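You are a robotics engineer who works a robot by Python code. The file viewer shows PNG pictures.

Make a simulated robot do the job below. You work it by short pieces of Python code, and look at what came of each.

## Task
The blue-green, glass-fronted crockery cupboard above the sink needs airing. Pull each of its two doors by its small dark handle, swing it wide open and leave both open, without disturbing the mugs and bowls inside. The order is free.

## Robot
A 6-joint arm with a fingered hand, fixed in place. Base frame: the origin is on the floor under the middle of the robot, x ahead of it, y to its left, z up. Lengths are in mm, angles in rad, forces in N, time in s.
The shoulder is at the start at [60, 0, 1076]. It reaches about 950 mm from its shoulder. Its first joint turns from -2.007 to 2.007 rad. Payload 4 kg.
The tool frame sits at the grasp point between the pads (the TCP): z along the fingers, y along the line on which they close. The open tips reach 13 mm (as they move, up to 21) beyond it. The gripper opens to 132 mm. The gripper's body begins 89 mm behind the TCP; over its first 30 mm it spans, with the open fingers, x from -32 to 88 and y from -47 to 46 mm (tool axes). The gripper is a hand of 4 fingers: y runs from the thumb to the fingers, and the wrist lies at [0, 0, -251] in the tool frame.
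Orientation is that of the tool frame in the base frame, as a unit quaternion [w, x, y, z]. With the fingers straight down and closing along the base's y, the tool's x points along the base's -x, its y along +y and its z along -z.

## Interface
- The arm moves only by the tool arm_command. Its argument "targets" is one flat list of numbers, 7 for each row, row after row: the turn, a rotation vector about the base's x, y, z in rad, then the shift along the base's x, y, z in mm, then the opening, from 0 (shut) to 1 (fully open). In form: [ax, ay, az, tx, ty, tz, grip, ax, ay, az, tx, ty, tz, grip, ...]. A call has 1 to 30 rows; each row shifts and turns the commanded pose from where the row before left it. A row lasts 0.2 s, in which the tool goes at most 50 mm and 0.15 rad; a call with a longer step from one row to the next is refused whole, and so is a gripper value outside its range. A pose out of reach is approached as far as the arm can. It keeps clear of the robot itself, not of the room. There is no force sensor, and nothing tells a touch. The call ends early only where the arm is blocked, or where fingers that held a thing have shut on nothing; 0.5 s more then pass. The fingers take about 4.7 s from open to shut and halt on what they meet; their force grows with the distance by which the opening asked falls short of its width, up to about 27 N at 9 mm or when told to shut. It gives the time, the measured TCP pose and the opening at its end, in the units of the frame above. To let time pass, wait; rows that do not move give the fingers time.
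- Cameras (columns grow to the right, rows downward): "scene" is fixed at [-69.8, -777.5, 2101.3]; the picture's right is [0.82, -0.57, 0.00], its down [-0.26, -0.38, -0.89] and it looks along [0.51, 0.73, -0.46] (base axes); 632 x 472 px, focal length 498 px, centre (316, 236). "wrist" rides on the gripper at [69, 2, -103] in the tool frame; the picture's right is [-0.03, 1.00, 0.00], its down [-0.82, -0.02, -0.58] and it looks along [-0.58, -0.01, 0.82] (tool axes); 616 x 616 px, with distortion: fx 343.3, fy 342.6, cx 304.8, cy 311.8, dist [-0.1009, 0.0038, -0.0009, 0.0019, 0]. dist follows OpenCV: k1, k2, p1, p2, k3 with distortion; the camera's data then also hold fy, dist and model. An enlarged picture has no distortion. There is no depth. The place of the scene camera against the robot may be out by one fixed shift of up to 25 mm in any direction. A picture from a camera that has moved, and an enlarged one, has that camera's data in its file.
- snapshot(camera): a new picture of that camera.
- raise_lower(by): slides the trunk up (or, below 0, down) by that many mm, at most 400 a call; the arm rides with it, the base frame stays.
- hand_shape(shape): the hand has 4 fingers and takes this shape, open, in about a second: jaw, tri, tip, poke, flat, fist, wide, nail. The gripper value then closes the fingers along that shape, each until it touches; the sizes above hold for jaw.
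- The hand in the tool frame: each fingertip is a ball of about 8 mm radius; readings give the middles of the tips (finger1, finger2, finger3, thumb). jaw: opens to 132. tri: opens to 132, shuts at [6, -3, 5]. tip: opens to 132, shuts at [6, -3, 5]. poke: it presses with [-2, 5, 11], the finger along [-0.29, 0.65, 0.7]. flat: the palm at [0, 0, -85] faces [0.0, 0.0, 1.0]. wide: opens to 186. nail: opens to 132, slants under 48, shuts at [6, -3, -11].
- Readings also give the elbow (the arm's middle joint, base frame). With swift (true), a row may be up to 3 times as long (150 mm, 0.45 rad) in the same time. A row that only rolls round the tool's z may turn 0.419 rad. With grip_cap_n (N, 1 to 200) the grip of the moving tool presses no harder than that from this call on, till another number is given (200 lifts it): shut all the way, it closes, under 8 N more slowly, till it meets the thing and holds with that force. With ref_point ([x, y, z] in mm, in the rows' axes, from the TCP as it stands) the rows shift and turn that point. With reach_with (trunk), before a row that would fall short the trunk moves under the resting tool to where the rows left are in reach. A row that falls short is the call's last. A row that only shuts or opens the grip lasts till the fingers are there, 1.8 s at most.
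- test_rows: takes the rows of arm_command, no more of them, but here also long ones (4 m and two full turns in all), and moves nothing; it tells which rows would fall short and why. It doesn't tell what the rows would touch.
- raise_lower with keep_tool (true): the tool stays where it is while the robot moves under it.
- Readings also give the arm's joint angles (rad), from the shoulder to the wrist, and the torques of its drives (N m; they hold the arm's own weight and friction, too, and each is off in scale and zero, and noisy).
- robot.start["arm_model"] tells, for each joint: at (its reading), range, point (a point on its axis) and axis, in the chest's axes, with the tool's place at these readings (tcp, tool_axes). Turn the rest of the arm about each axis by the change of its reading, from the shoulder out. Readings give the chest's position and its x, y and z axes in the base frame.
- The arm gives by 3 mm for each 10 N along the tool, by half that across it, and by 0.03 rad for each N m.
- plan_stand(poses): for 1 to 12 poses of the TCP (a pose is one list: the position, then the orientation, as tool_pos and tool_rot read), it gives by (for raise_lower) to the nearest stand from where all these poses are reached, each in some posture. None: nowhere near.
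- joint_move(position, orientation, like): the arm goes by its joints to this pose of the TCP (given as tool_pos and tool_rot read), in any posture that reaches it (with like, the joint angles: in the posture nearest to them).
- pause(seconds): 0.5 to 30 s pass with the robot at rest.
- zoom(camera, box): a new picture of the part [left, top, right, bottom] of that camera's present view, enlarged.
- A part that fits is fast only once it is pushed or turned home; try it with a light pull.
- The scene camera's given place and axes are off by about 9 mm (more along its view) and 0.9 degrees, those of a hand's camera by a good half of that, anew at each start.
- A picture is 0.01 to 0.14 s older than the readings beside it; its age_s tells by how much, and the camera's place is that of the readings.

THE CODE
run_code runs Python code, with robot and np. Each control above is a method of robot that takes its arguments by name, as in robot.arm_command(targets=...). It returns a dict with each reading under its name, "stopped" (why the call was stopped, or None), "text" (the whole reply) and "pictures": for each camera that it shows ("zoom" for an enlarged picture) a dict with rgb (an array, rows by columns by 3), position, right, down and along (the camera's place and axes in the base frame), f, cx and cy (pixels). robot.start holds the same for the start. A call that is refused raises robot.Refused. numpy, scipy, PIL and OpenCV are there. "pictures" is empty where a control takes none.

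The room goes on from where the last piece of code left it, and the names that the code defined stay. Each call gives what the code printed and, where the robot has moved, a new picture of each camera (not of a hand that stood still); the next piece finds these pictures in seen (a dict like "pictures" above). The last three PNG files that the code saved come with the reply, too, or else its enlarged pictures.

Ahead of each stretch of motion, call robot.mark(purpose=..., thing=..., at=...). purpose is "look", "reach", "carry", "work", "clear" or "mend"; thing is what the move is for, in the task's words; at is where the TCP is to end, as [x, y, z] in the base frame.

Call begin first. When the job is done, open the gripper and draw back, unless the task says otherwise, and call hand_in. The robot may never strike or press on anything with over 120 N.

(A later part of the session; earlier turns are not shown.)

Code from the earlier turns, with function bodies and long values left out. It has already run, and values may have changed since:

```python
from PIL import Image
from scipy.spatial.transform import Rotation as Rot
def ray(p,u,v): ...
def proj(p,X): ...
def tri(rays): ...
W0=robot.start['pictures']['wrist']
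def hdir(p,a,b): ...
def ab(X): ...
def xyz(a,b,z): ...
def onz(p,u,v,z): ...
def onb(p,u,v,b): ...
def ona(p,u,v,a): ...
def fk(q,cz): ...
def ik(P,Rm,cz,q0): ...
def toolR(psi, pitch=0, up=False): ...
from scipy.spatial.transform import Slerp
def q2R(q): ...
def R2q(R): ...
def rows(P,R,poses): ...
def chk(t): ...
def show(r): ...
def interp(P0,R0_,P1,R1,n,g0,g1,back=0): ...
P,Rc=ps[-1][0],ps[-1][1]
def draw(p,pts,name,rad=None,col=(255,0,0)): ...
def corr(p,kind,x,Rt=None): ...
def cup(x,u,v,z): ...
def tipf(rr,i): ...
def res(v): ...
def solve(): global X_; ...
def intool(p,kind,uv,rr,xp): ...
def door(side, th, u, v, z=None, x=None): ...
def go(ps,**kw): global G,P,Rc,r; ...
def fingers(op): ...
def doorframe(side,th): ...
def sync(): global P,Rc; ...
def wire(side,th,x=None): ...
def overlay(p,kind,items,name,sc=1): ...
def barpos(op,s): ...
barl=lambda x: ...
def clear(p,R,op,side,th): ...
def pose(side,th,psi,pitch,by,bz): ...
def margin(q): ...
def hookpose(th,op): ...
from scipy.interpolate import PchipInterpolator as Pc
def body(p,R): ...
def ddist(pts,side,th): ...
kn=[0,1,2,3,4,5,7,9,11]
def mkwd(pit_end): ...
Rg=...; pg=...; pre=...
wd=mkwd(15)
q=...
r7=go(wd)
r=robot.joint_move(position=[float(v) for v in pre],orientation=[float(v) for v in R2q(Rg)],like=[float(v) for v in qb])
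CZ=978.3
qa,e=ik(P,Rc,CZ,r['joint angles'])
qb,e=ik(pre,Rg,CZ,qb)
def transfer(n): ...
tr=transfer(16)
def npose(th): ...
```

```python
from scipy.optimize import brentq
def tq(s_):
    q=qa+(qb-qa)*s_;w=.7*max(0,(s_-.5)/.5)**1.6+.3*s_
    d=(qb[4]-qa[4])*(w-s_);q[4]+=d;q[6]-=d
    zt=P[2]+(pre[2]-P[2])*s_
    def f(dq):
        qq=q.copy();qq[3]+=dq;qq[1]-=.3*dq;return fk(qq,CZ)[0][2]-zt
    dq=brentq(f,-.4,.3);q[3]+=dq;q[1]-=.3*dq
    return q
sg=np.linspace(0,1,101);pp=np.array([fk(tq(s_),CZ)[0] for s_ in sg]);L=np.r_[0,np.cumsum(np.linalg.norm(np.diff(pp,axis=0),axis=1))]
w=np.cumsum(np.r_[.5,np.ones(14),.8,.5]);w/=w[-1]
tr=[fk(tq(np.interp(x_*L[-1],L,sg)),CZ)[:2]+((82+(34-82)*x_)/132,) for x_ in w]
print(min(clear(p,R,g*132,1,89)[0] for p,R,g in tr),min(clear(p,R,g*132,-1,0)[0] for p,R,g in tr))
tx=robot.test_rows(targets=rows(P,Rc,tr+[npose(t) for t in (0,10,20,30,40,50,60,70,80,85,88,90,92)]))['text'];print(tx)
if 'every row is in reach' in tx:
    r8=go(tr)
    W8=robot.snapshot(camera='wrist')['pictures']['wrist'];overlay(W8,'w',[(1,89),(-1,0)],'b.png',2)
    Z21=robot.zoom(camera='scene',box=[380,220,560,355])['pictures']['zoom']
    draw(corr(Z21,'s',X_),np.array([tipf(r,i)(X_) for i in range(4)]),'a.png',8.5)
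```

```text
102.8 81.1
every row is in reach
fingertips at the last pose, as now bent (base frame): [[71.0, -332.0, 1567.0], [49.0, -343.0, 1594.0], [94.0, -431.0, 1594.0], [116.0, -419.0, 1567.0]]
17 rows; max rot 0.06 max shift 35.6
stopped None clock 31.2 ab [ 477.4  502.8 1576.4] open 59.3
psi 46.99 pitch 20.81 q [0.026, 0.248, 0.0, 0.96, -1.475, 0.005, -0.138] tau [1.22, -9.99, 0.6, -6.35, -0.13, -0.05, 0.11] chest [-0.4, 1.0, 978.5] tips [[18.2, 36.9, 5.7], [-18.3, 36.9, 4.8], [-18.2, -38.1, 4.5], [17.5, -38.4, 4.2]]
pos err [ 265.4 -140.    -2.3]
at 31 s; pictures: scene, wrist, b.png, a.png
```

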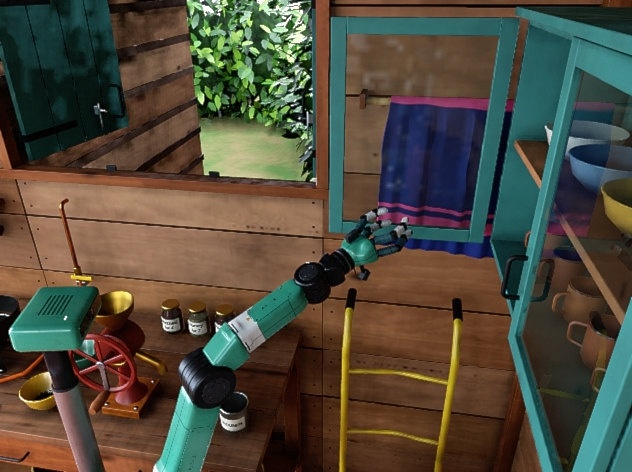

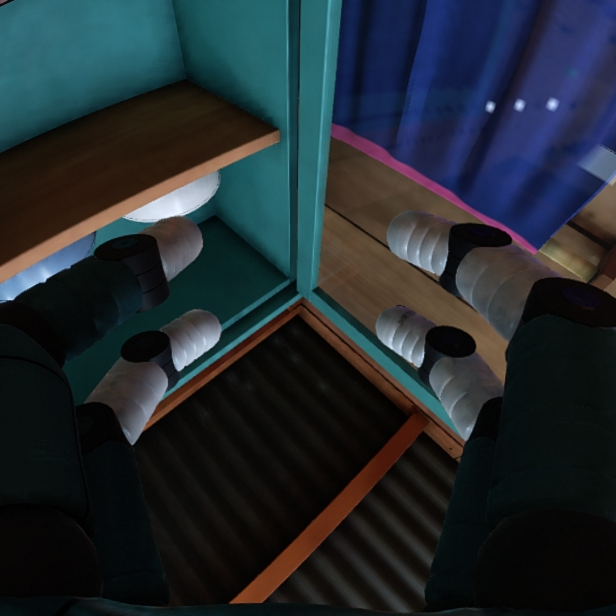

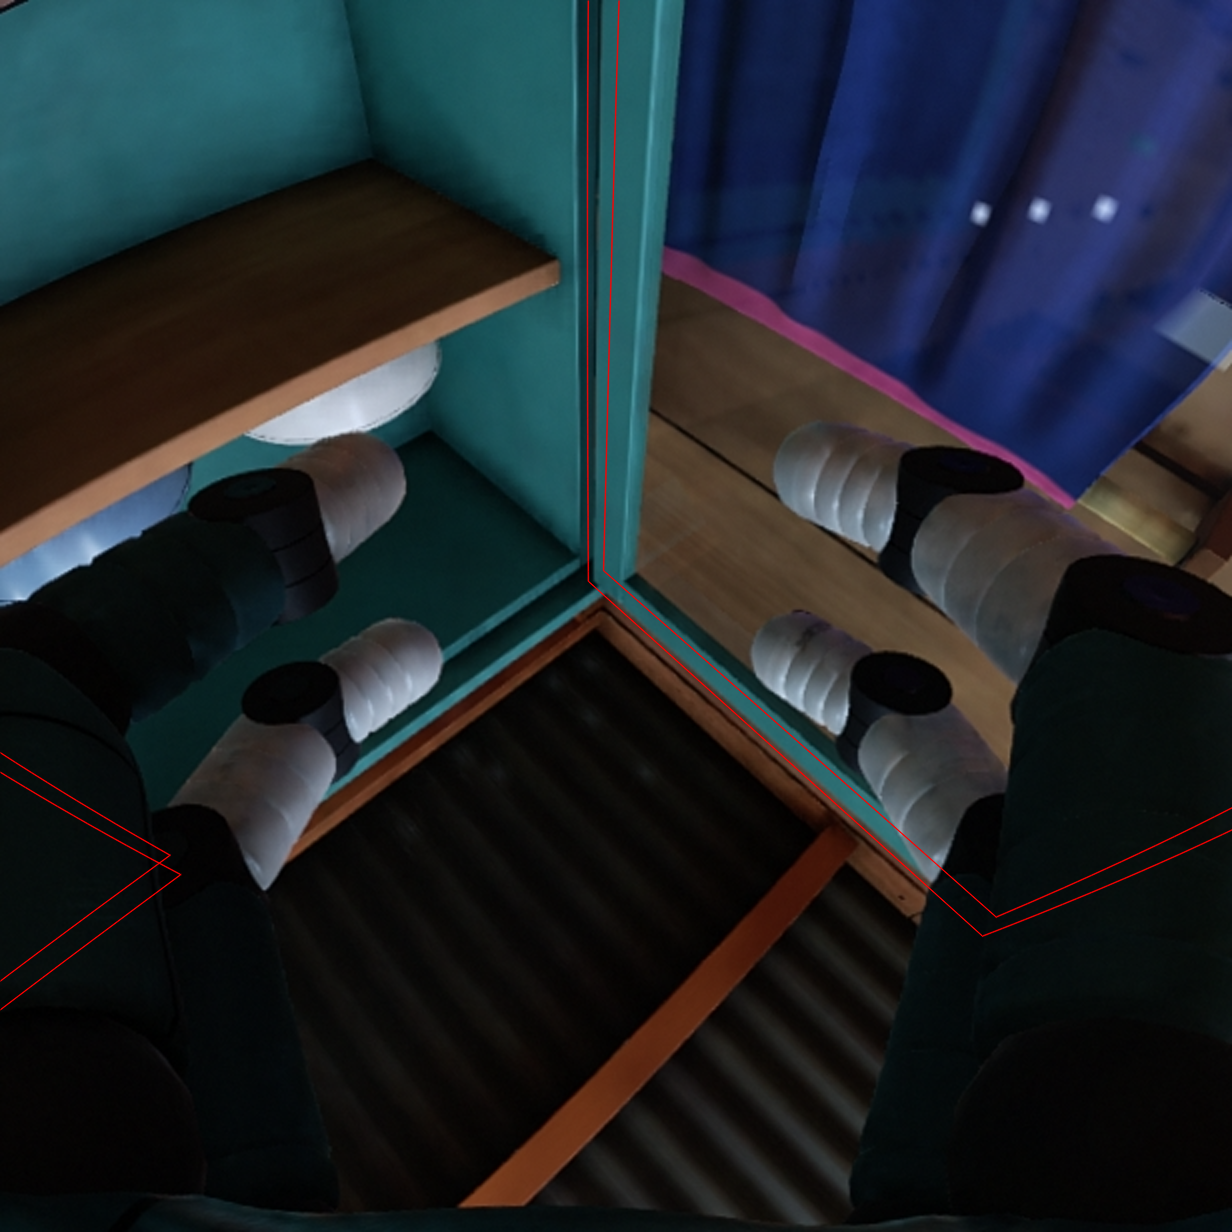

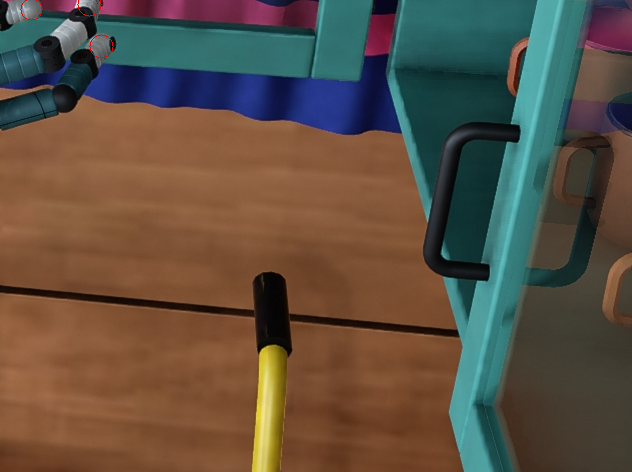

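```python
print(r8['text']);sync()
qa=np.array(r['joint angles']);pa,Ra,_=fk(qa,CZ);print(P-pa,Rot.from_matrix(Rc@Ra.T).as_rotvec())
dP=P-pa;dR=Rot.from_matrix(Rc@Ra.T).as_rotvec()
def tq(s_):
    q=qa+(qb-qa)*s_;w=s_**2
    d=(qb[4]-qa[4])*(w-s_);q[4]+=d;q[6]-=d
    zt=pa[2]+(pre[2]-pa[2])*s_
    def f(dq):
        qq=q.copy();qq[3]+=dq;qq[1]-=.3*dq;return fk(qq,CZ)[0][2]-zt
    dq=brentq(f,-.4,.3);q[3]+=dq;q[1]-=.3*dq
    return q
pp=np.array([fk(tq(s_),CZ)[0] for s_ in sg]);L=np.r_[0,np.cumsum(np.linalg.norm(np.diff(pp,axis=0),axis=1))]
w=np.cumsum(np.r_[.8,np.ones(7),.8,.5]);w/=w[-1]
tr=[]
for x_ in w:
    p,R,_=fk(tq(np.interp(x_*L[-1],L,sg)),CZ);tr.append((p+dP*(1-x_),Rot.from_rotvec(dR*(1-x_)).as_matrix()@R,(59+(34-59)*x_)/132))
chk(rows(P,Rc,tr))
print(robot.test_rows(targets=rows(P,Rc,tr+[npose(t) for t in (0,10,20,30,40,50,60,70,80,85,88,90,92)]))['text'])
```

```text
clock: 31.2
tool_pos: [693.1, -17.9, 1576.4]
tool_rot: [0.823, -0.001, 0.568, -0.03]
opening: 59.3
shape: jaw
fingertips: [[18.2, 36.9, 5.7], [-18.3, 36.9, 4.8], [-18.2, -38.1, 4.5], [17.5, -38.4, 4.2]]
joint angles: [0.026, 0.248, 0.0, 0.96, -1.475, 0.005, -0.138]
joint torques: [1.22, -9.99, 0.6, -6.35, -0.13, -0.05, 0.11]
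elbow: [188.5, -7.2, 1345.2]
out of reach, approached as far as the arm can: row 8 (row 8: the arm can't take that pose from this posture; short by 8.0 mm and 0.0 rad)
joints allow a turn about the tool's z of: [4.363, -4.189]
trunk travel left (down, up): [-684.0, 306.0]
chest position: [-0.4, 1.0, 978.5]
chest axes: [[1.0, 0.0, 0.0001], [0.0, 1.0, -0.0002], [-0.0001, 0.0002, 1.0]]
[-0.985 -0.006 -1.145] [ 0.002 -0.001 -0.003]
10 rows; max rot 0.067 max shift 33.8
every row is in reach
fingertips at the last pose, as now bent (base frame): [[76.0, -343.0, 1570.0], [54.0, -355.0, 1596.0], [89.0, -421.0, 1596.0], [110.0, -410.0, 1570.0]]
at 31 s; pictures: scene, wrist
```

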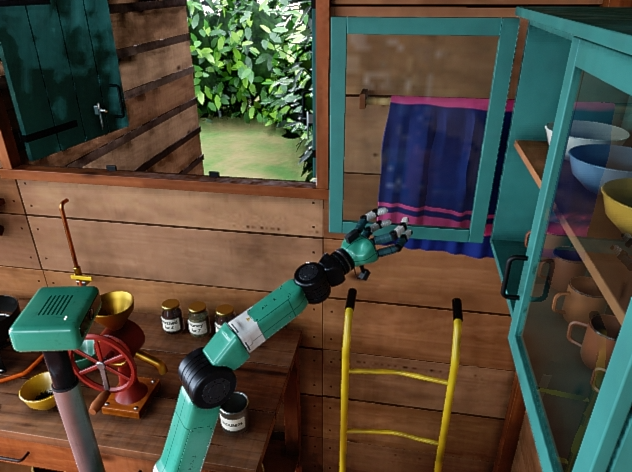

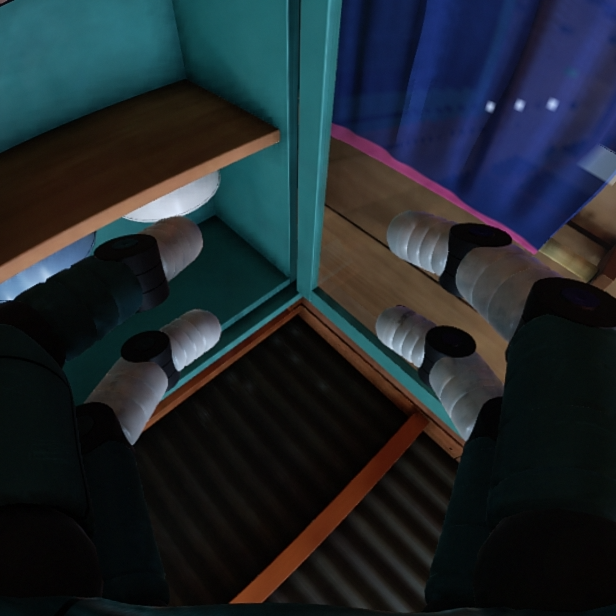

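```python
r8=go(tr);print([l for l in r8['text'].split('\n') if 'reach' in l or 'allow' in l])
sync()
W8=robot.snapshot(camera='wrist')['pictures']['wrist'];overlay(W8,'w',[(1,89),(-1,0)],'b.png',2)
Z21=robot.zoom(camera='scene',box=[380,220,560,355])['pictures']['zoom']
draw(corr(Z21,'s',X_),np.array([tipf(r,i)(X_) for i in range(4)]),'a.png',8.5)
```

```text
10 rows; max rot 0.067 max shift 33.8
stopped None clock 33.8 ab [ 212.4  641.8 1579.5] open 34.2
psi 60.12 pitch 37.04 q [0.625, 0.274, 0.0, 1.133, -0.539, -0.583, -0.887] tau [0.68, -11.43, 0.28, -5.93, 0.44, -0.55, 0.04] chest [-0.4, 1.0, 978.5] tips [[18.3, 25.4, 5.4], [-18.3, 25.6, 4.7], [-18.1, -24.3, 4.6], [17.8, -24.3, 4.4]]
pos err [ 0.3 -1.   0.8]
["joints allow a turn about the tool's z of: [3.84, -2.094]"]
at 34 s; pictures: scene, wrist, b.png, a.png
```

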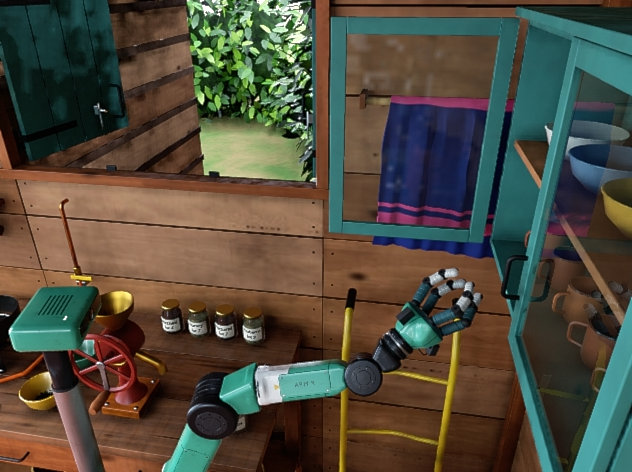

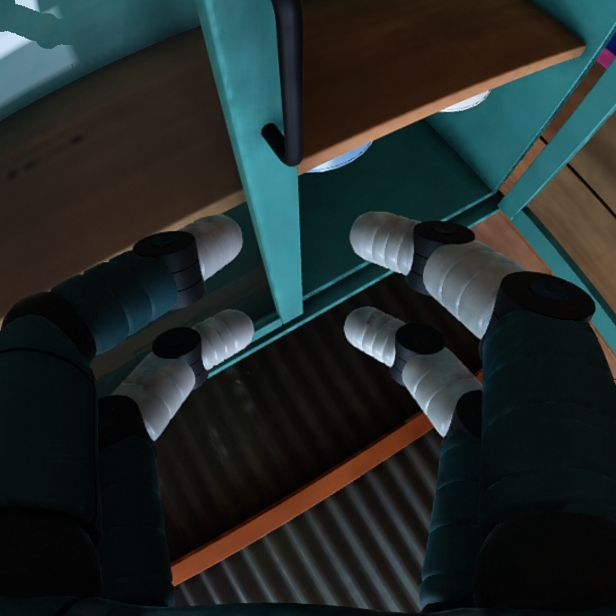

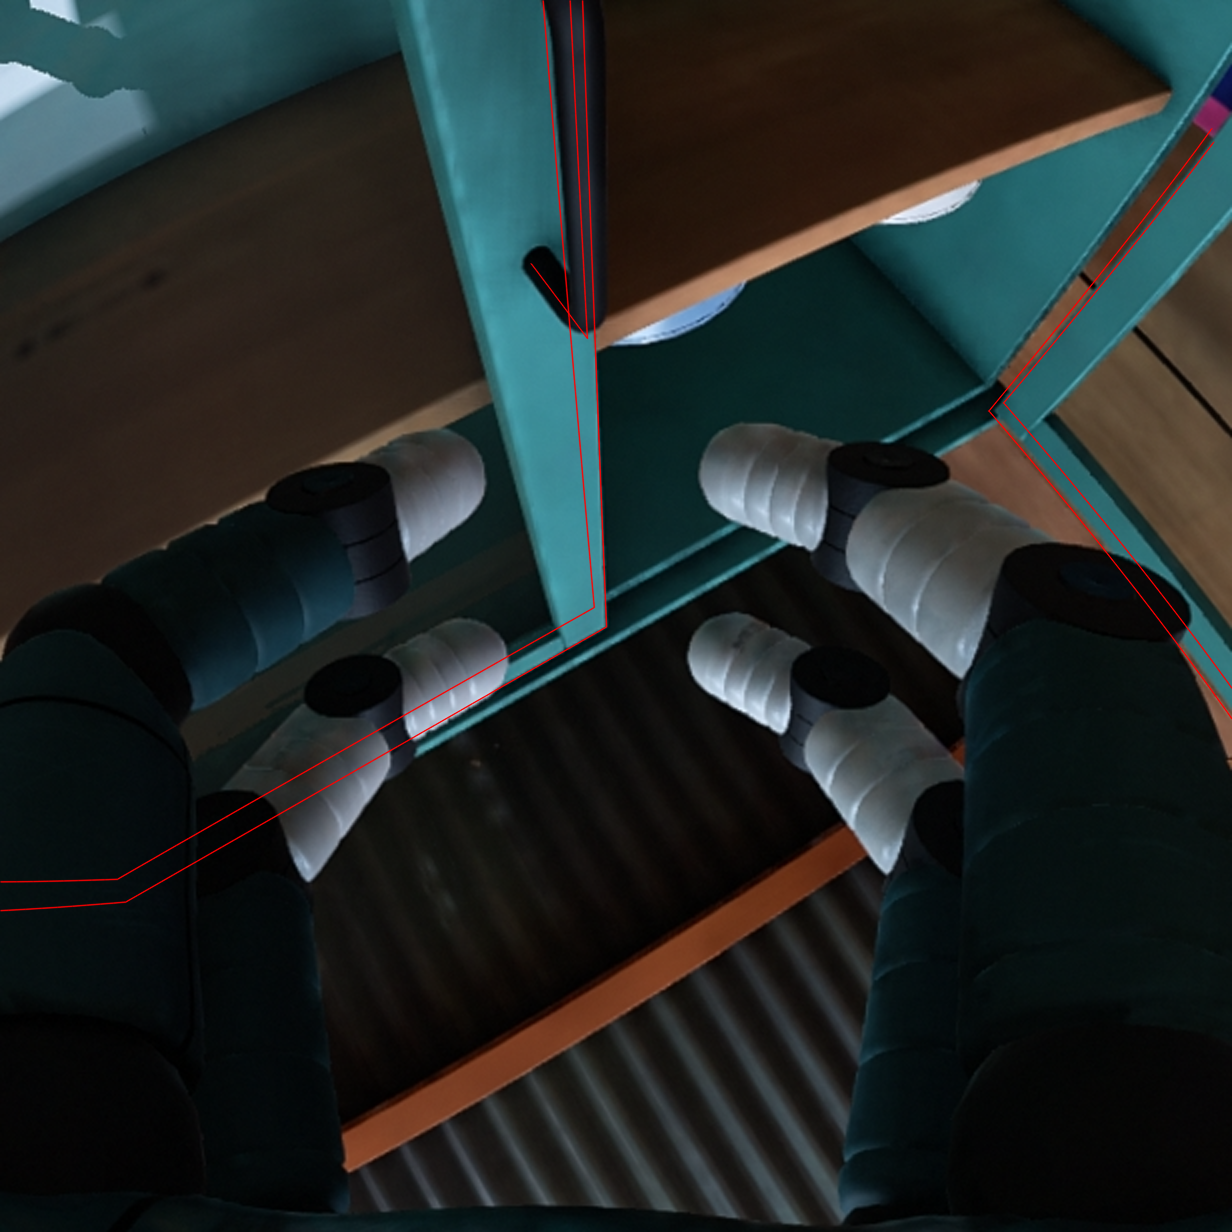

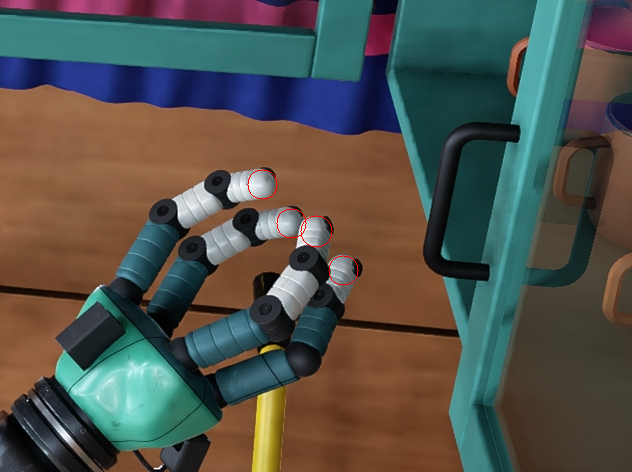

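```python
fr=[.15,.36,.57,.76,.91,1]
ps=[(P+(pg-P)*f,Rg,(34-12*min(1,(i+1)/3))/132) for i,f in enumerate(fr)]+[(pg,Rg,0)]
print([clear(p,R,g*132,-1,0) for p,R,g in ps],ddist(body(pg,Rg),-1,0))
r9=go(ps);print([l for l in r9['text'].split('\n') if 'reach' in l])
Z22=robot.zoom(camera='scene',box=[430,235,570,340])['pictures']['zoom']
```

```text
[(71.3, array([57.5, 78.1, 77.8, 57. ])), (55.7, array([39. , 59.3, 59. , 38.6])), (40.2, array([21.3, 40.6, 40.3, 20.9])), (25.2, array([ 9.2, 24.9, 24.7,  8.9])), (13.4, array([ 6.4, 14. , 13.9,  6.2])), (6.3, array([9., 9., 9., 9.])), (11.8, array([0.5, 0.6, 0.6, 0.5]))] 40.4
7 rows; max rot 0.004 max shift 19.0
stopped None clock 36.7 ab [ 256.3  723.1 1580.7] open 0.0
psi 59.6 pitch 37.09 q [0.567, 0.646, 0.0, 0.485, -0.836, -0.335, -0.572] tau [0.06, -15.36, 0.61, -5.73, 0.28, -0.56, 0.03] chest [-0.5, 0.7, 978.5] tips [[17.6, 5.6, 6.0], [-17.7, 7.7, 4.6], [-17.9, -6.7, 5.0], [18.0, -5.0, 4.6]]
pos err [-0.8  2.4  2. ]
[]
at 37 s; pictures: scene, wrist, 064_zoom.png
```

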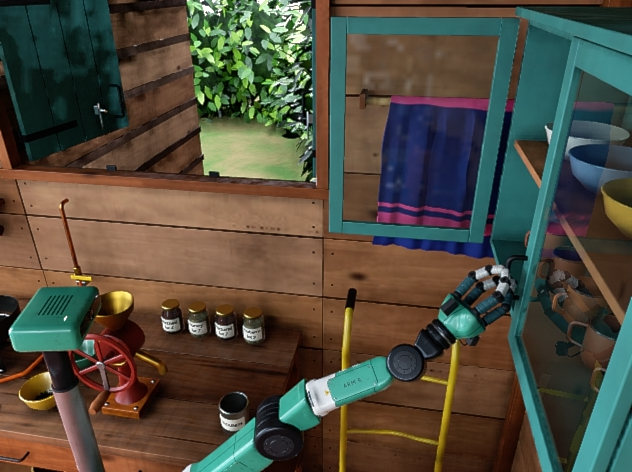

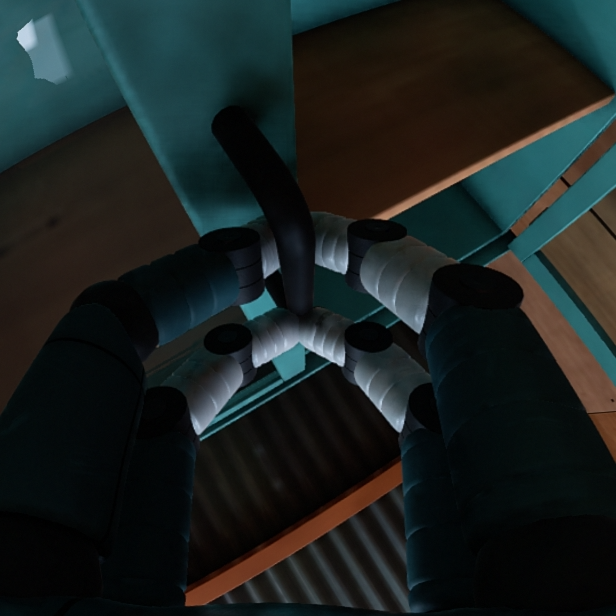

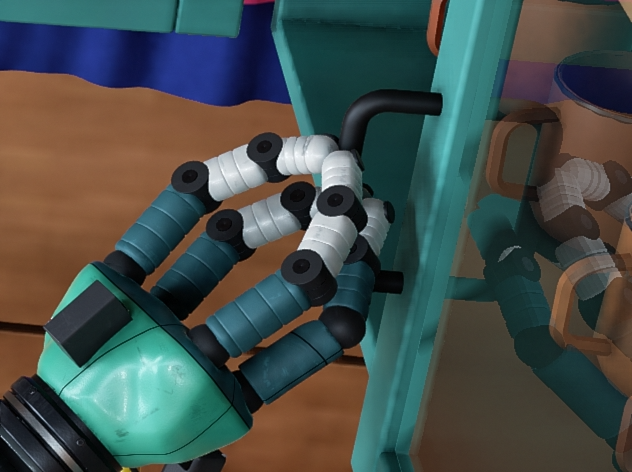

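```python
Z23=robot.zoom(camera='scene',box=[270,20,560,240])['pictures']['zoom']
im=np.clip((Z23['rgb']/255.)**.7*300,0,255).astype(np.uint8);Image.fromarray(im).resize((1264,944)).save('a.png')
st=np.r_[.5,1,1.7,2.4,3,np.full(20,3.7),3.2,2.6,1.9,1.2,.6];thN=np.cumsum(st)*92/st.sum();print(thN)
ps=[npose(t) for t in thN];chk(rows(P,Rc,ps))
q=r['joint angles']
for t,(p,R,g) in zip(thN,ps):
    q,e=ik(p,R,CZ,q);print(round(t,1),q.round(2),round(margin(q),3),round(e,1))
print(robot.test_rows(targets=rows(P,Rc,ps))['text'])
```

```text
[ 0.499  1.498  3.197  5.594  8.591 12.287 15.983 19.679 23.375 27.071 30.767 34.463 38.159 41.855 45.55  49.246 52.942 56.638 60.334 64.03  67.726
 71.422 75.118 78.814 82.51  85.707 88.304 90.202 91.401 92.   ]
30 rows; max rot 0.04 max shift 27.6
0.5 [ 0.56  0.59  0.    0.59 -0.72 -0.37 -0.7 ] 0.557 0.0
1.5 [ 0.56  0.56  0.    0.67 -0.68 -0.4  -0.74] 0.631 0.0
3.2 [ 0.57  0.5   0.    0.77 -0.64 -0.45 -0.77] 0.733 0.0
5.6 [ 0.57  0.43  0.    0.89 -0.62 -0.51 -0.79] 0.747 0.0
8.6 [ 0.58  0.36  0.    1.01 -0.61 -0.57 -0.79] 0.674 0.0
12.3 [ 0.6   0.28  0.    1.13 -0.62 -0.63 -0.76] 0.593 0.0
16.0 [ 0.62  0.21  0.    1.24 -0.65 -0.69 -0.72] 0.52 0.0
19.7 [ 0.65  0.14  0.    1.33 -0.68 -0.75 -0.67] 0.453 0.0
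23.4 [ 0.69  0.08  0.    1.41 -0.72 -0.8  -0.61] 0.392 0.0
27.1 [ 0.74  0.02  0.    1.47 -0.76 -0.87 -0.54] 0.337 0.0
30.8 [ 0.8  -0.03  0.    1.53 -0.8  -0.94 -0.46] 0.288 0.0
34.5 [ 0.87 -0.07  0.    1.57 -0.84 -1.01 -0.38] 0.246 0.0
38.2 [ 0.95 -0.1   0.    1.61 -0.87 -1.1  -0.3 ] 0.211 0.0
41.9 [ 1.04 -0.13  0.    1.63 -0.9  -1.19 -0.21] 0.185 0.0
45.6 [ 1.13 -0.15  0.    1.65 -0.92 -1.28 -0.14] 0.167 0.0
49.2 [ 1.23 -0.16  0.    1.66 -0.93 -1.37 -0.06] 0.158 0.0
52.9 [ 1.33 -0.16  0.    1.66 -0.93 -1.47  0.01] 0.159 0.0
56.6 [ 1.43 -0.14  0.    1.65 -0.92 -1.56  0.08] 0.17 0.0
60.3 [ 1.52 -0.12  0.    1.64 -0.9  -1.65  0.13] 0.191 0.0
64.0 [ 1.6  -0.09  0.    1.62 -0.87 -1.73  0.19] 0.221 0.0
67.7 [ 1.67 -0.05  0.    1.58 -0.85 -1.8   0.24] 0.212 0.0
71.4 [ 1.73 -0.    0.    1.54 -0.82 -1.86  0.3 ] 0.152 0.0
75.1 [ 1.77  0.06  0.    1.48 -0.78 -1.9   0.36] 0.103 0.0
78.8 [ 1.81  0.12  0.    1.4  -0.75 -1.94  0.42] 0.065 0.0
82.5 [ 1.83  0.2   0.    1.31 -0.71 -1.97  0.49] 0.04 0.0
85.7 [ 1.85  0.27  0.    1.22 -0.67 -1.98  0.56] 0.029 0.0
88.3 [ 1.86  0.33  0.    1.12 -0.65 -1.98  0.62] 0.03 0.0
90.2 [ 1.87  0.39  0.    1.03 -0.62 -1.97  0.66] 0.037 0.0
91.4 [ 1.87  0.43  0.    0.97 -0.61 -1.96  0.7 ] 0.045 0.0
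92.0 [ 1.87  0.44  0.    0.94 -0.6  -1.96  0.71] 0.051 0.0
every row is in reach
fingertips at the last pose, as now bent (base frame): [[92.0, -372.0, 1570.0], [69.0, -382.0, 1596.0], [75.0, -394.0, 1596.0], [96.0, -382.0, 1569.0]]
at 37 s; pictures: scene, wrist, a.png
```

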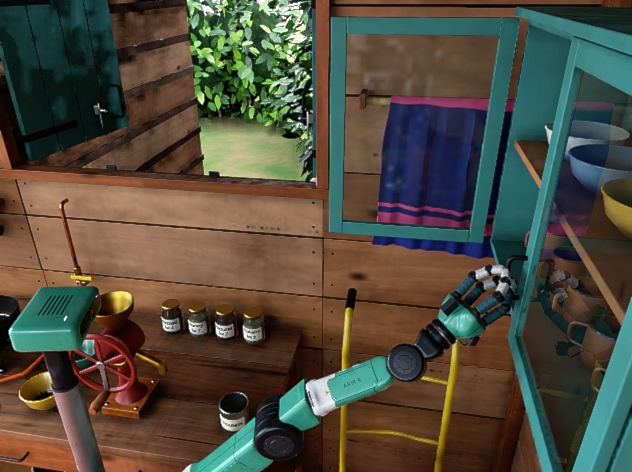

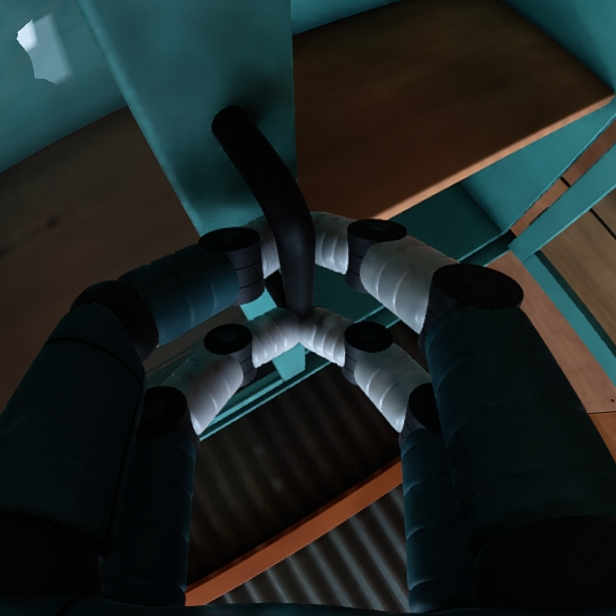

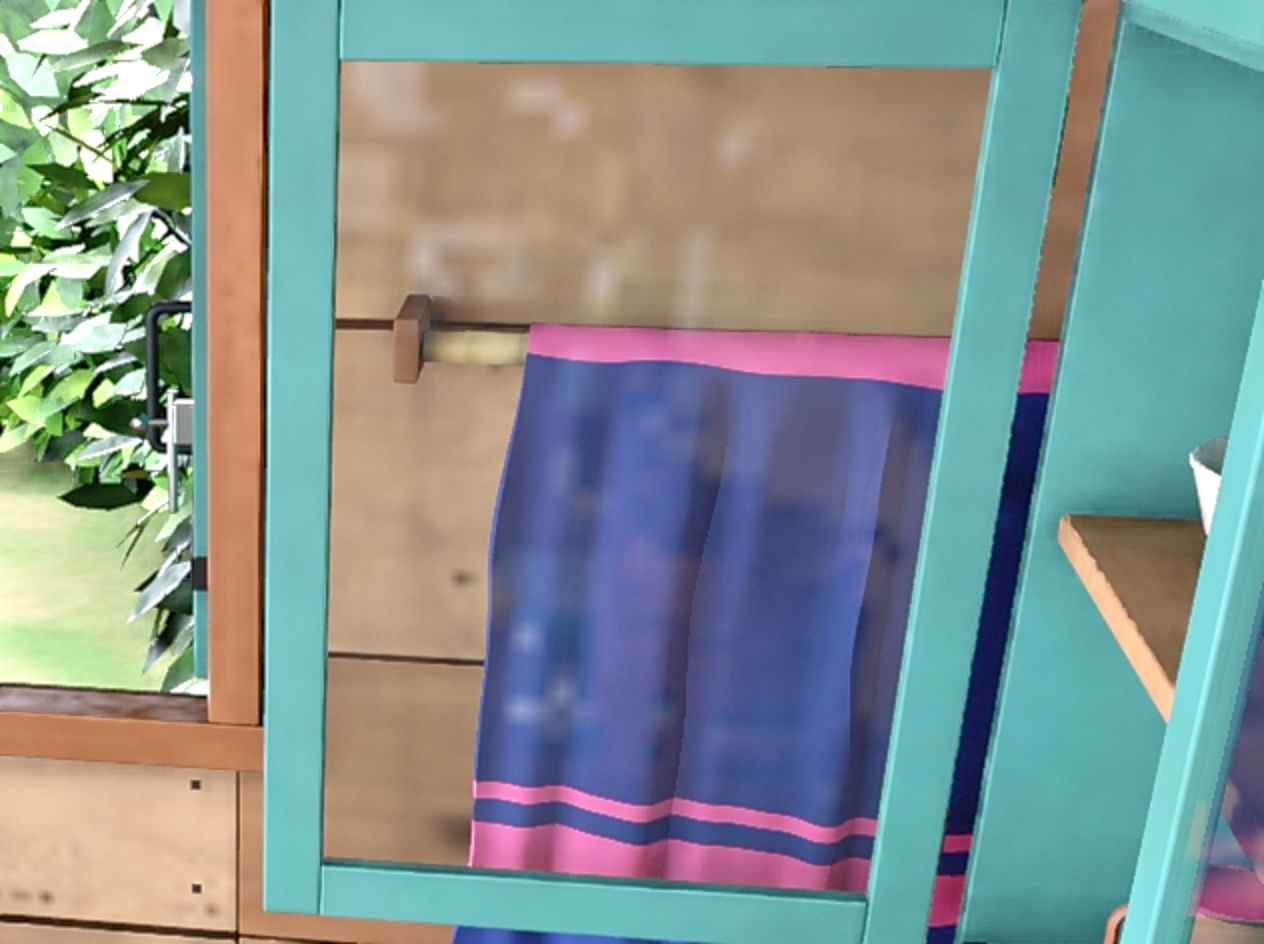

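```python
robot.mark(purpose='work',thing='right cupboard door, by its handle',at=[float(x) for x in ps[-1][0]])
r10=go(ps);print([l for l in r10['text'].split('\n') if 'reach' in l])
W10=robot.snapshot(camera='wrist')['pictures']['wrist'];overlay(W10,'w',[(1,89),(-1,92)],'b.png',2)
```

```text
30 rows; max rot 0.04 max shift 27.6
stopped None clock 43.2 ab [-215.2  328.1 1579.1] open 0.0
psi 17.82 pitch 42.74 q [1.869, 0.452, 0.0, 0.918, -0.6, -1.948, 0.723] tau [1.17, -13.42, 0.48, -4.98, 1.48, 0.3, -0.02] chest [-0.2, 0.7, 978.5] tips [[18.6, 5.0, 5.3], [-18.3, 5.3, 3.0], [-17.9, -6.7, 5.0], [18.5, -5.5, 5.8]]
pos err [0.3 1.5 0.8]
[]
at 43 s; pictures: scene, wrist, b.png
```

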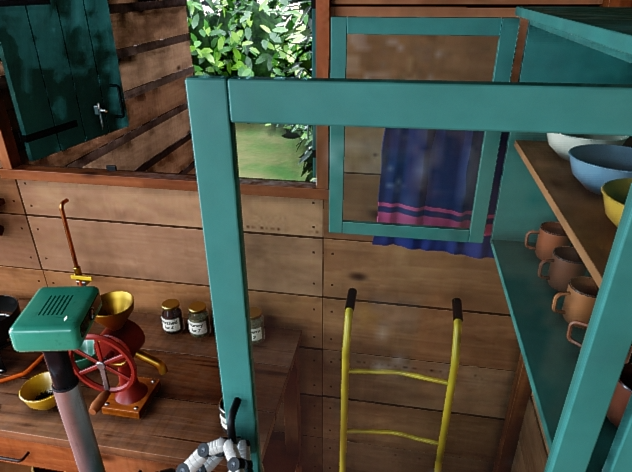

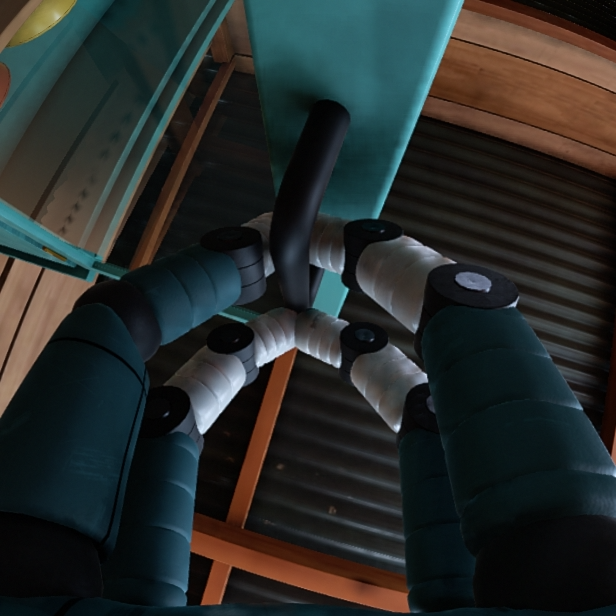

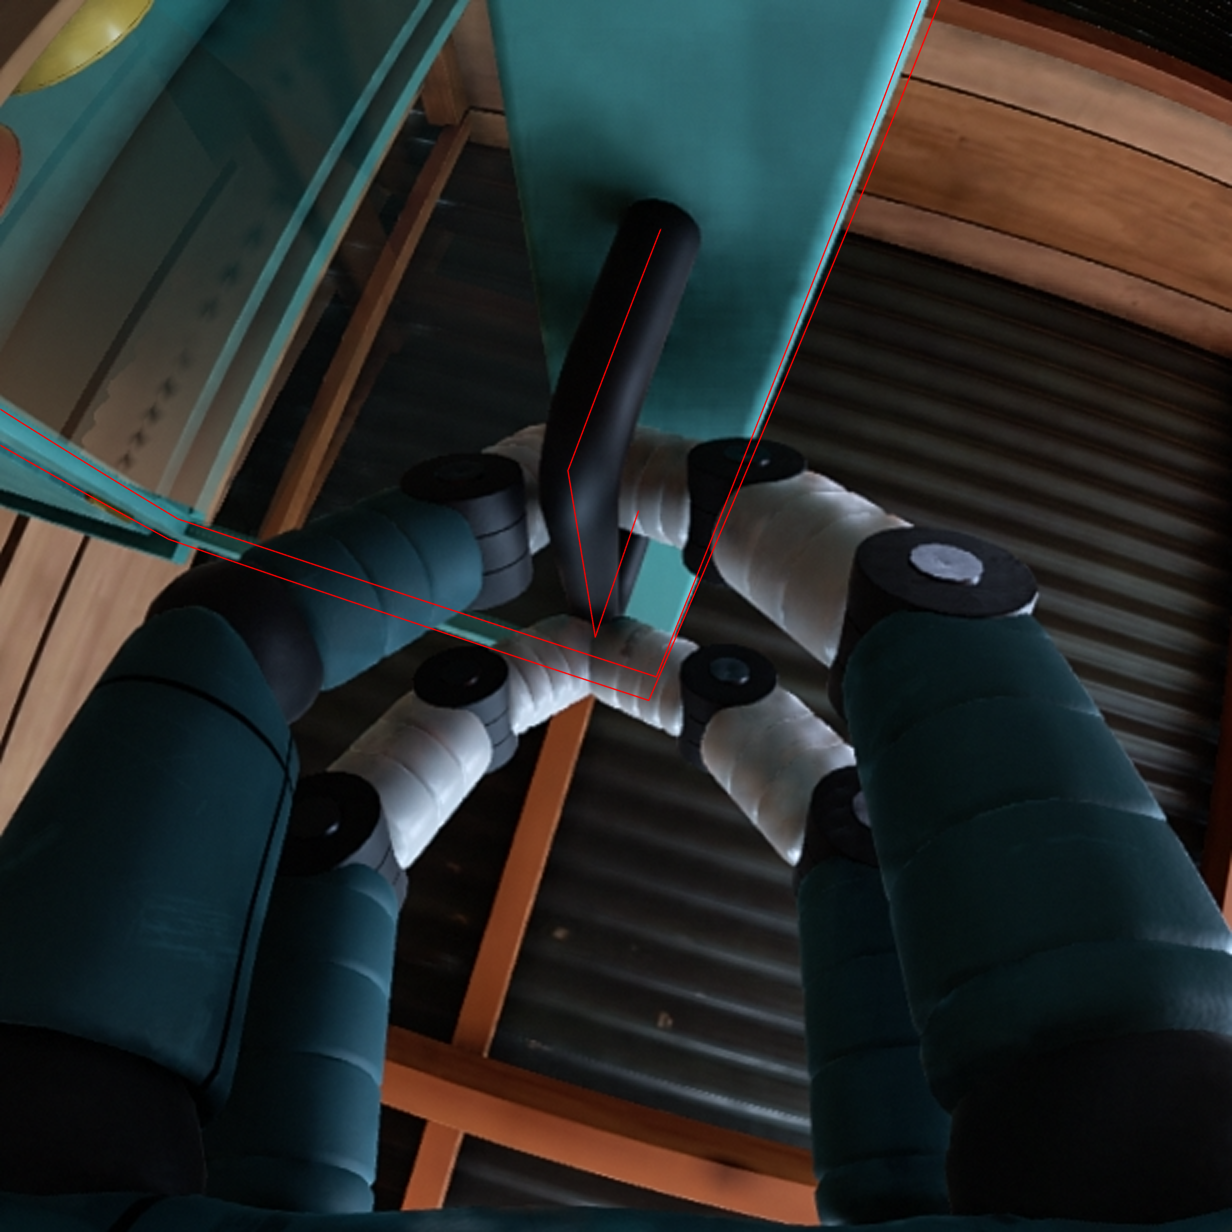

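```python
a1=ab(P);best=[]
for dA in (-80,-100):
 for dB in (-15,0,15):
  for dZ in (-60,-90):
   for pit in (43,52):
    for psi in (17,22,10):
     p=xyz(a1[0]+dA,a1[1]+dB,a1[2]+dZ);R=toolR(psi,pit);q,e=ik(p,R,CZ,r['joint angles'])
     if e<.5:best.append((round(margin(q),3),dA,dB,dZ,pit,psi,q.round(2).tolist(),ab(p-251*R[:,2]).round().tolist()))
for b in sorted(best,reverse=True)[:22]:print(b)
Zw=corr(W0,'w',X_);print('box corner',ab(onz(Zw,127,2,0)))
```

```text
(np.float64(0.074), -80, 15, -60, 43, 10, [1.88, 0.82, 0.0, 0.43, -0.49, -1.92, 0.91], [-476.0, 310.0, 1347.0])
(np.float64(0.039), -100, 15, -60, 52, 10, [1.87, 0.72, 0.0, 0.73, -0.42, -1.97, 0.84], [-468.0, 315.0, 1320.0])
(np.float64(0.038), -100, 15, -90, 43, 10, [1.9, 0.87, 0.0, 0.43, -0.49, -1.97, 0.9], [-496.0, 310.0, 1317.0])
(np.float64(0.037), -80, 15, -60, 43, 17, [1.91, 0.71, 0.0, 0.65, -0.57, -1.97, 0.77], [-471.0, 288.0, 1347.0])
(np.float64(0.036), -100, 15, -60, 52, 22, [1.91, 0.62, 0.0, 0.92, -0.52, -1.97, 0.64], [-459.0, 284.0, 1320.0])
(np.float64(0.033), -100, 15, -60, 52, 17, [1.89, 0.66, 0.0, 0.84, -0.48, -1.97, 0.72], [-463.0, 296.0, 1320.0])
(np.float64(0.029), -100, 15, -60, 43, 17, [1.93, 0.87, 0.0, 0.31, -0.53, -1.83, 0.88], [-491.0, 288.0, 1347.0])
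(np.float64(0.024), -80, 15, -60, 43, 22, [1.93, 0.65, 0.0, 0.77, -0.61, -1.98, 0.68], [-466.0, 273.0, 1347.0])
(np.float64(0.024), -80, 0, -60, 43, 10, [1.9, 0.76, 0.0, 0.55, -0.49, -1.98, 0.9], [-476.0, 295.0, 1347.0])
(np.float64(0.013), -100, -15, -60, 43, 10, [1.94, 0.92, 0.0, 0.22, -0.43, -1.84, 1.02], [-496.0, 280.0, 1347.0])
(np.float64(0.009), -100, 15, -60, 43, 22, [1.95, 0.76, 0.0, 0.56, -0.59, -1.9, 0.75], [-486.0, 273.0, 1347.0])
(np.float64(0.006), -100, 0, -60, 52, 22, [1.93, 0.6, 0.0, 0.96, -0.51, -2.0, 0.65], [-459.0, 269.0, 1320.0])
(np.float64(0.006), -100, 0, -60, 43, 17, [1.95, 0.8, 0.0, 0.48, -0.53, -1.91, 0.85], [-491.0, 273.0, 1347.0])
(np.float64(0.001), -100, 0, -60, 52, 17, [1.92, 0.63, 0.0, 0.89, -0.47, -2.01, 0.74], [-463.0, 281.0, 1320.0])
(np.float64(0.001), -100, 0, -60, 52, 10, [1.89, 0.69, 0.0, 0.8, -0.42, -2.01, 0.85], [-468.0, 300.0, 1320.0])
(np.float64(0.0), -80, 0, -60, 43, 17, [1.93, 0.68, 0.0, 0.71, -0.56, -2.01, 0.77], [-471.0, 273.0, 1347.0])
box corner [-306.774  412.535    0.   ]
at 43 s; pictures: none, as the robot has not moved
```

```python
pe=xyz(a1[0]-105,a1[1]+14,a1[2]-52);Re=toolR(19,53)
sl=Slerp([0,1],Rot.from_matrix([Rc,Re]))
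ps=[(P,Rc,24/132)]+[(P+(pe-P)*f,sl(f).as_matrix(),(24+5.5*(i+1))/132) for i,f in enumerate([.07,.18,.32,.48,.64,.79,.92,1])]
q=r['joint angles']
for p,R,g in ps:
    q,e=ik(p,R,CZ,q);print(clear(p,R,g*132,-1,92),ddist(body(p,R),-1,92),round(margin(q),3),round(e,1))
tx=robot.test_rows(targets=rows(P,Rc,ps))['text'];print(tx)
if 'every row is in reach' in tx:
    robot.mark(purpose='clear',thing='handle of the right cupboard door',at=[float(x) for x in pe])
    r11=go(ps);print([l for l in r11['text'].split('\n') if 'reach' in l])
    S11=robot.snapshot(camera='scene')['pictures']['scene'];overlay(S11,'s',[(1,89),(-1,92)],'a.png',2)
```

```text
(6.9, array([10.6, 10.6, 10.6, 10.6])) 33.1 0.051 0.0
(13.2, array([ 7.5, 14.5, 19.4, 13.7])) 38.8 0.049 0.0
(23.7, array([ 4.9, 21.7, 32.2, 21.2])) 48.1 0.046 0.0
(37.2, array([ 9.4, 32.8, 48.4, 33.6])) 59.9 0.045 0.0
(52.8, array([20.9, 47.1, 66.9, 49.6])) 73.4 0.046 0.0
(68.4, array([34.8, 62.1, 85.4, 66.6])) 86.9 0.05 0.0
(83.0, array([ 48.6,  76.6, 103. ,  83.1])) 100.0 0.056 0.0
(95.5, array([ 60.8,  89.2, 118.5,  97.9])) 111.7 0.057 0.0
(102.9, array([ 68.3,  97. , 128.7, 107.8])) 119.0 0.056 0.0
every row is in reach
fingertips at the last pose, as now bent (base frame): [[28.0, -457.0, 1520.0], [2.0, -470.0, 1541.0], [8.0, -479.0, 1542.0], [34.0, -465.0, 1520.0]]
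9 rows; max rot 0.028 max shift 18.9
stopped None clock 46.1 ab [-322.9  341.5 1526.3] open 67.1
psi 18.61 pitch 53.1 q [1.897, 0.67, 0.0, 0.806, -0.469, -1.927, 0.724] tau [1.08, -15.85, 0.39, -5.07, 0.82, 0.36, 0.05] chest [-0.3, 0.9, 978.5] tips [[17.8, 41.9, 5.0], [-17.2, 42.3, 5.6], [-17.6, -42.1, 5.0], [19.2, -41.2, 4.9]]
pos err [-2.3  0.9  0. ]
[]
at 46 s; pictures: scene, wrist, a.png
```

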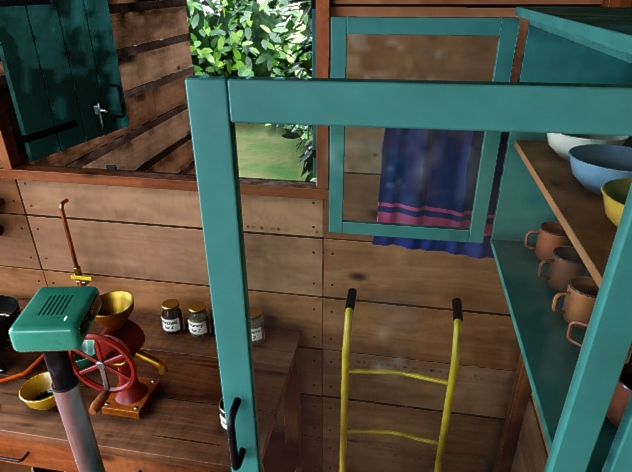

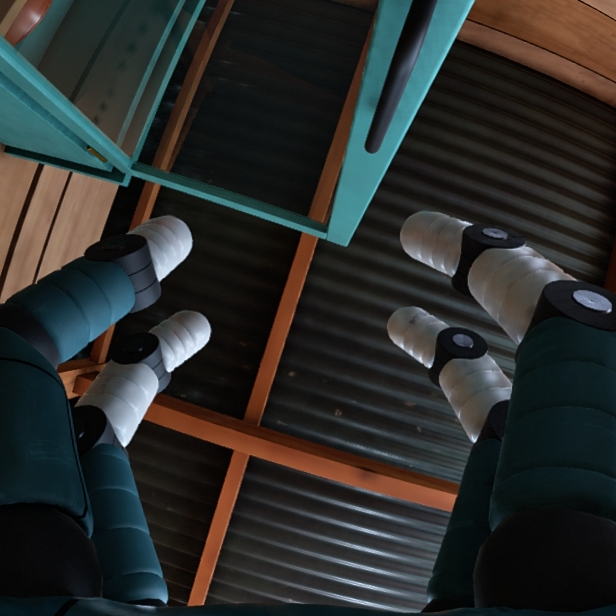

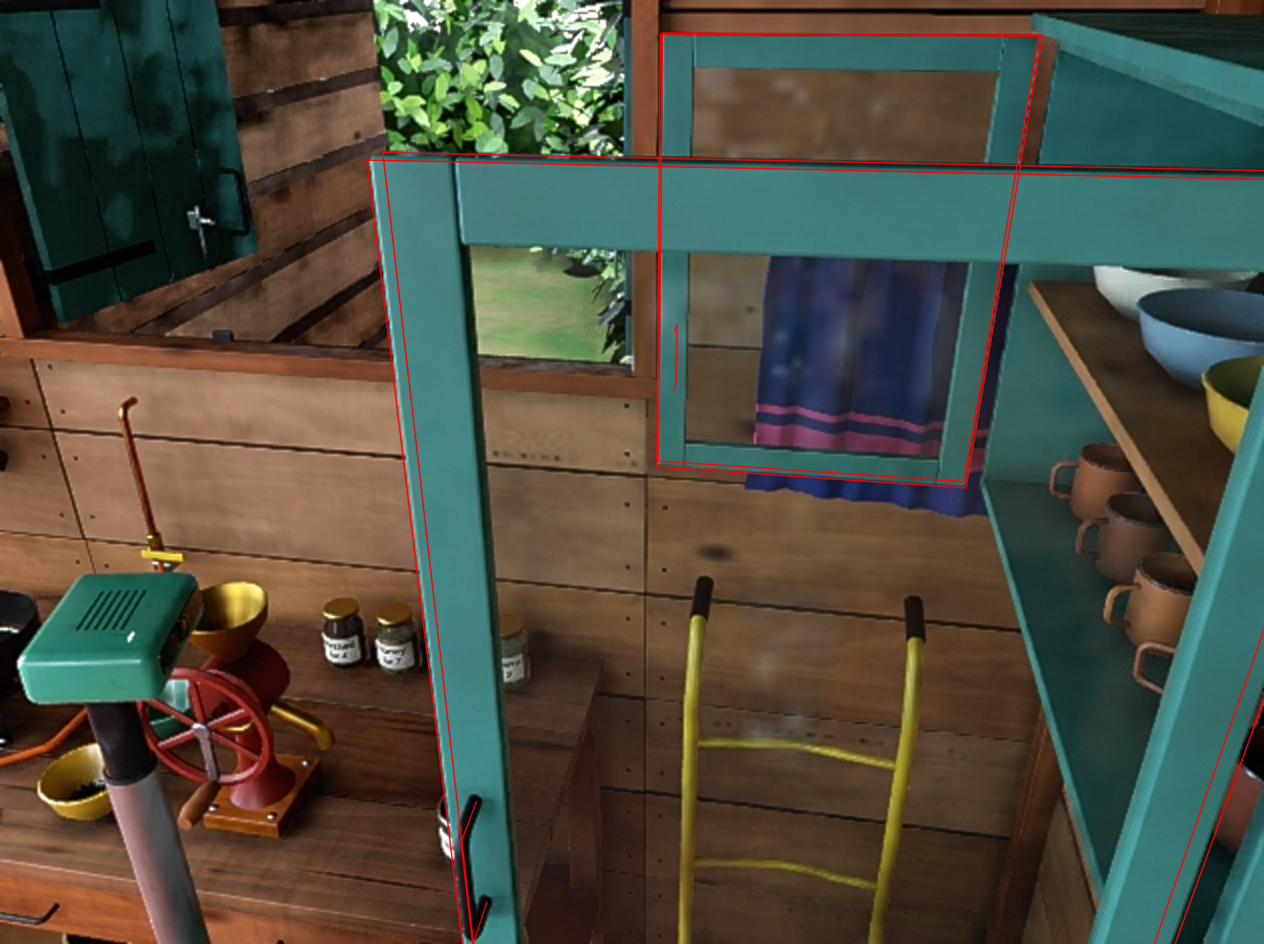

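Request:
hand_in()

```text
Handed in.
```

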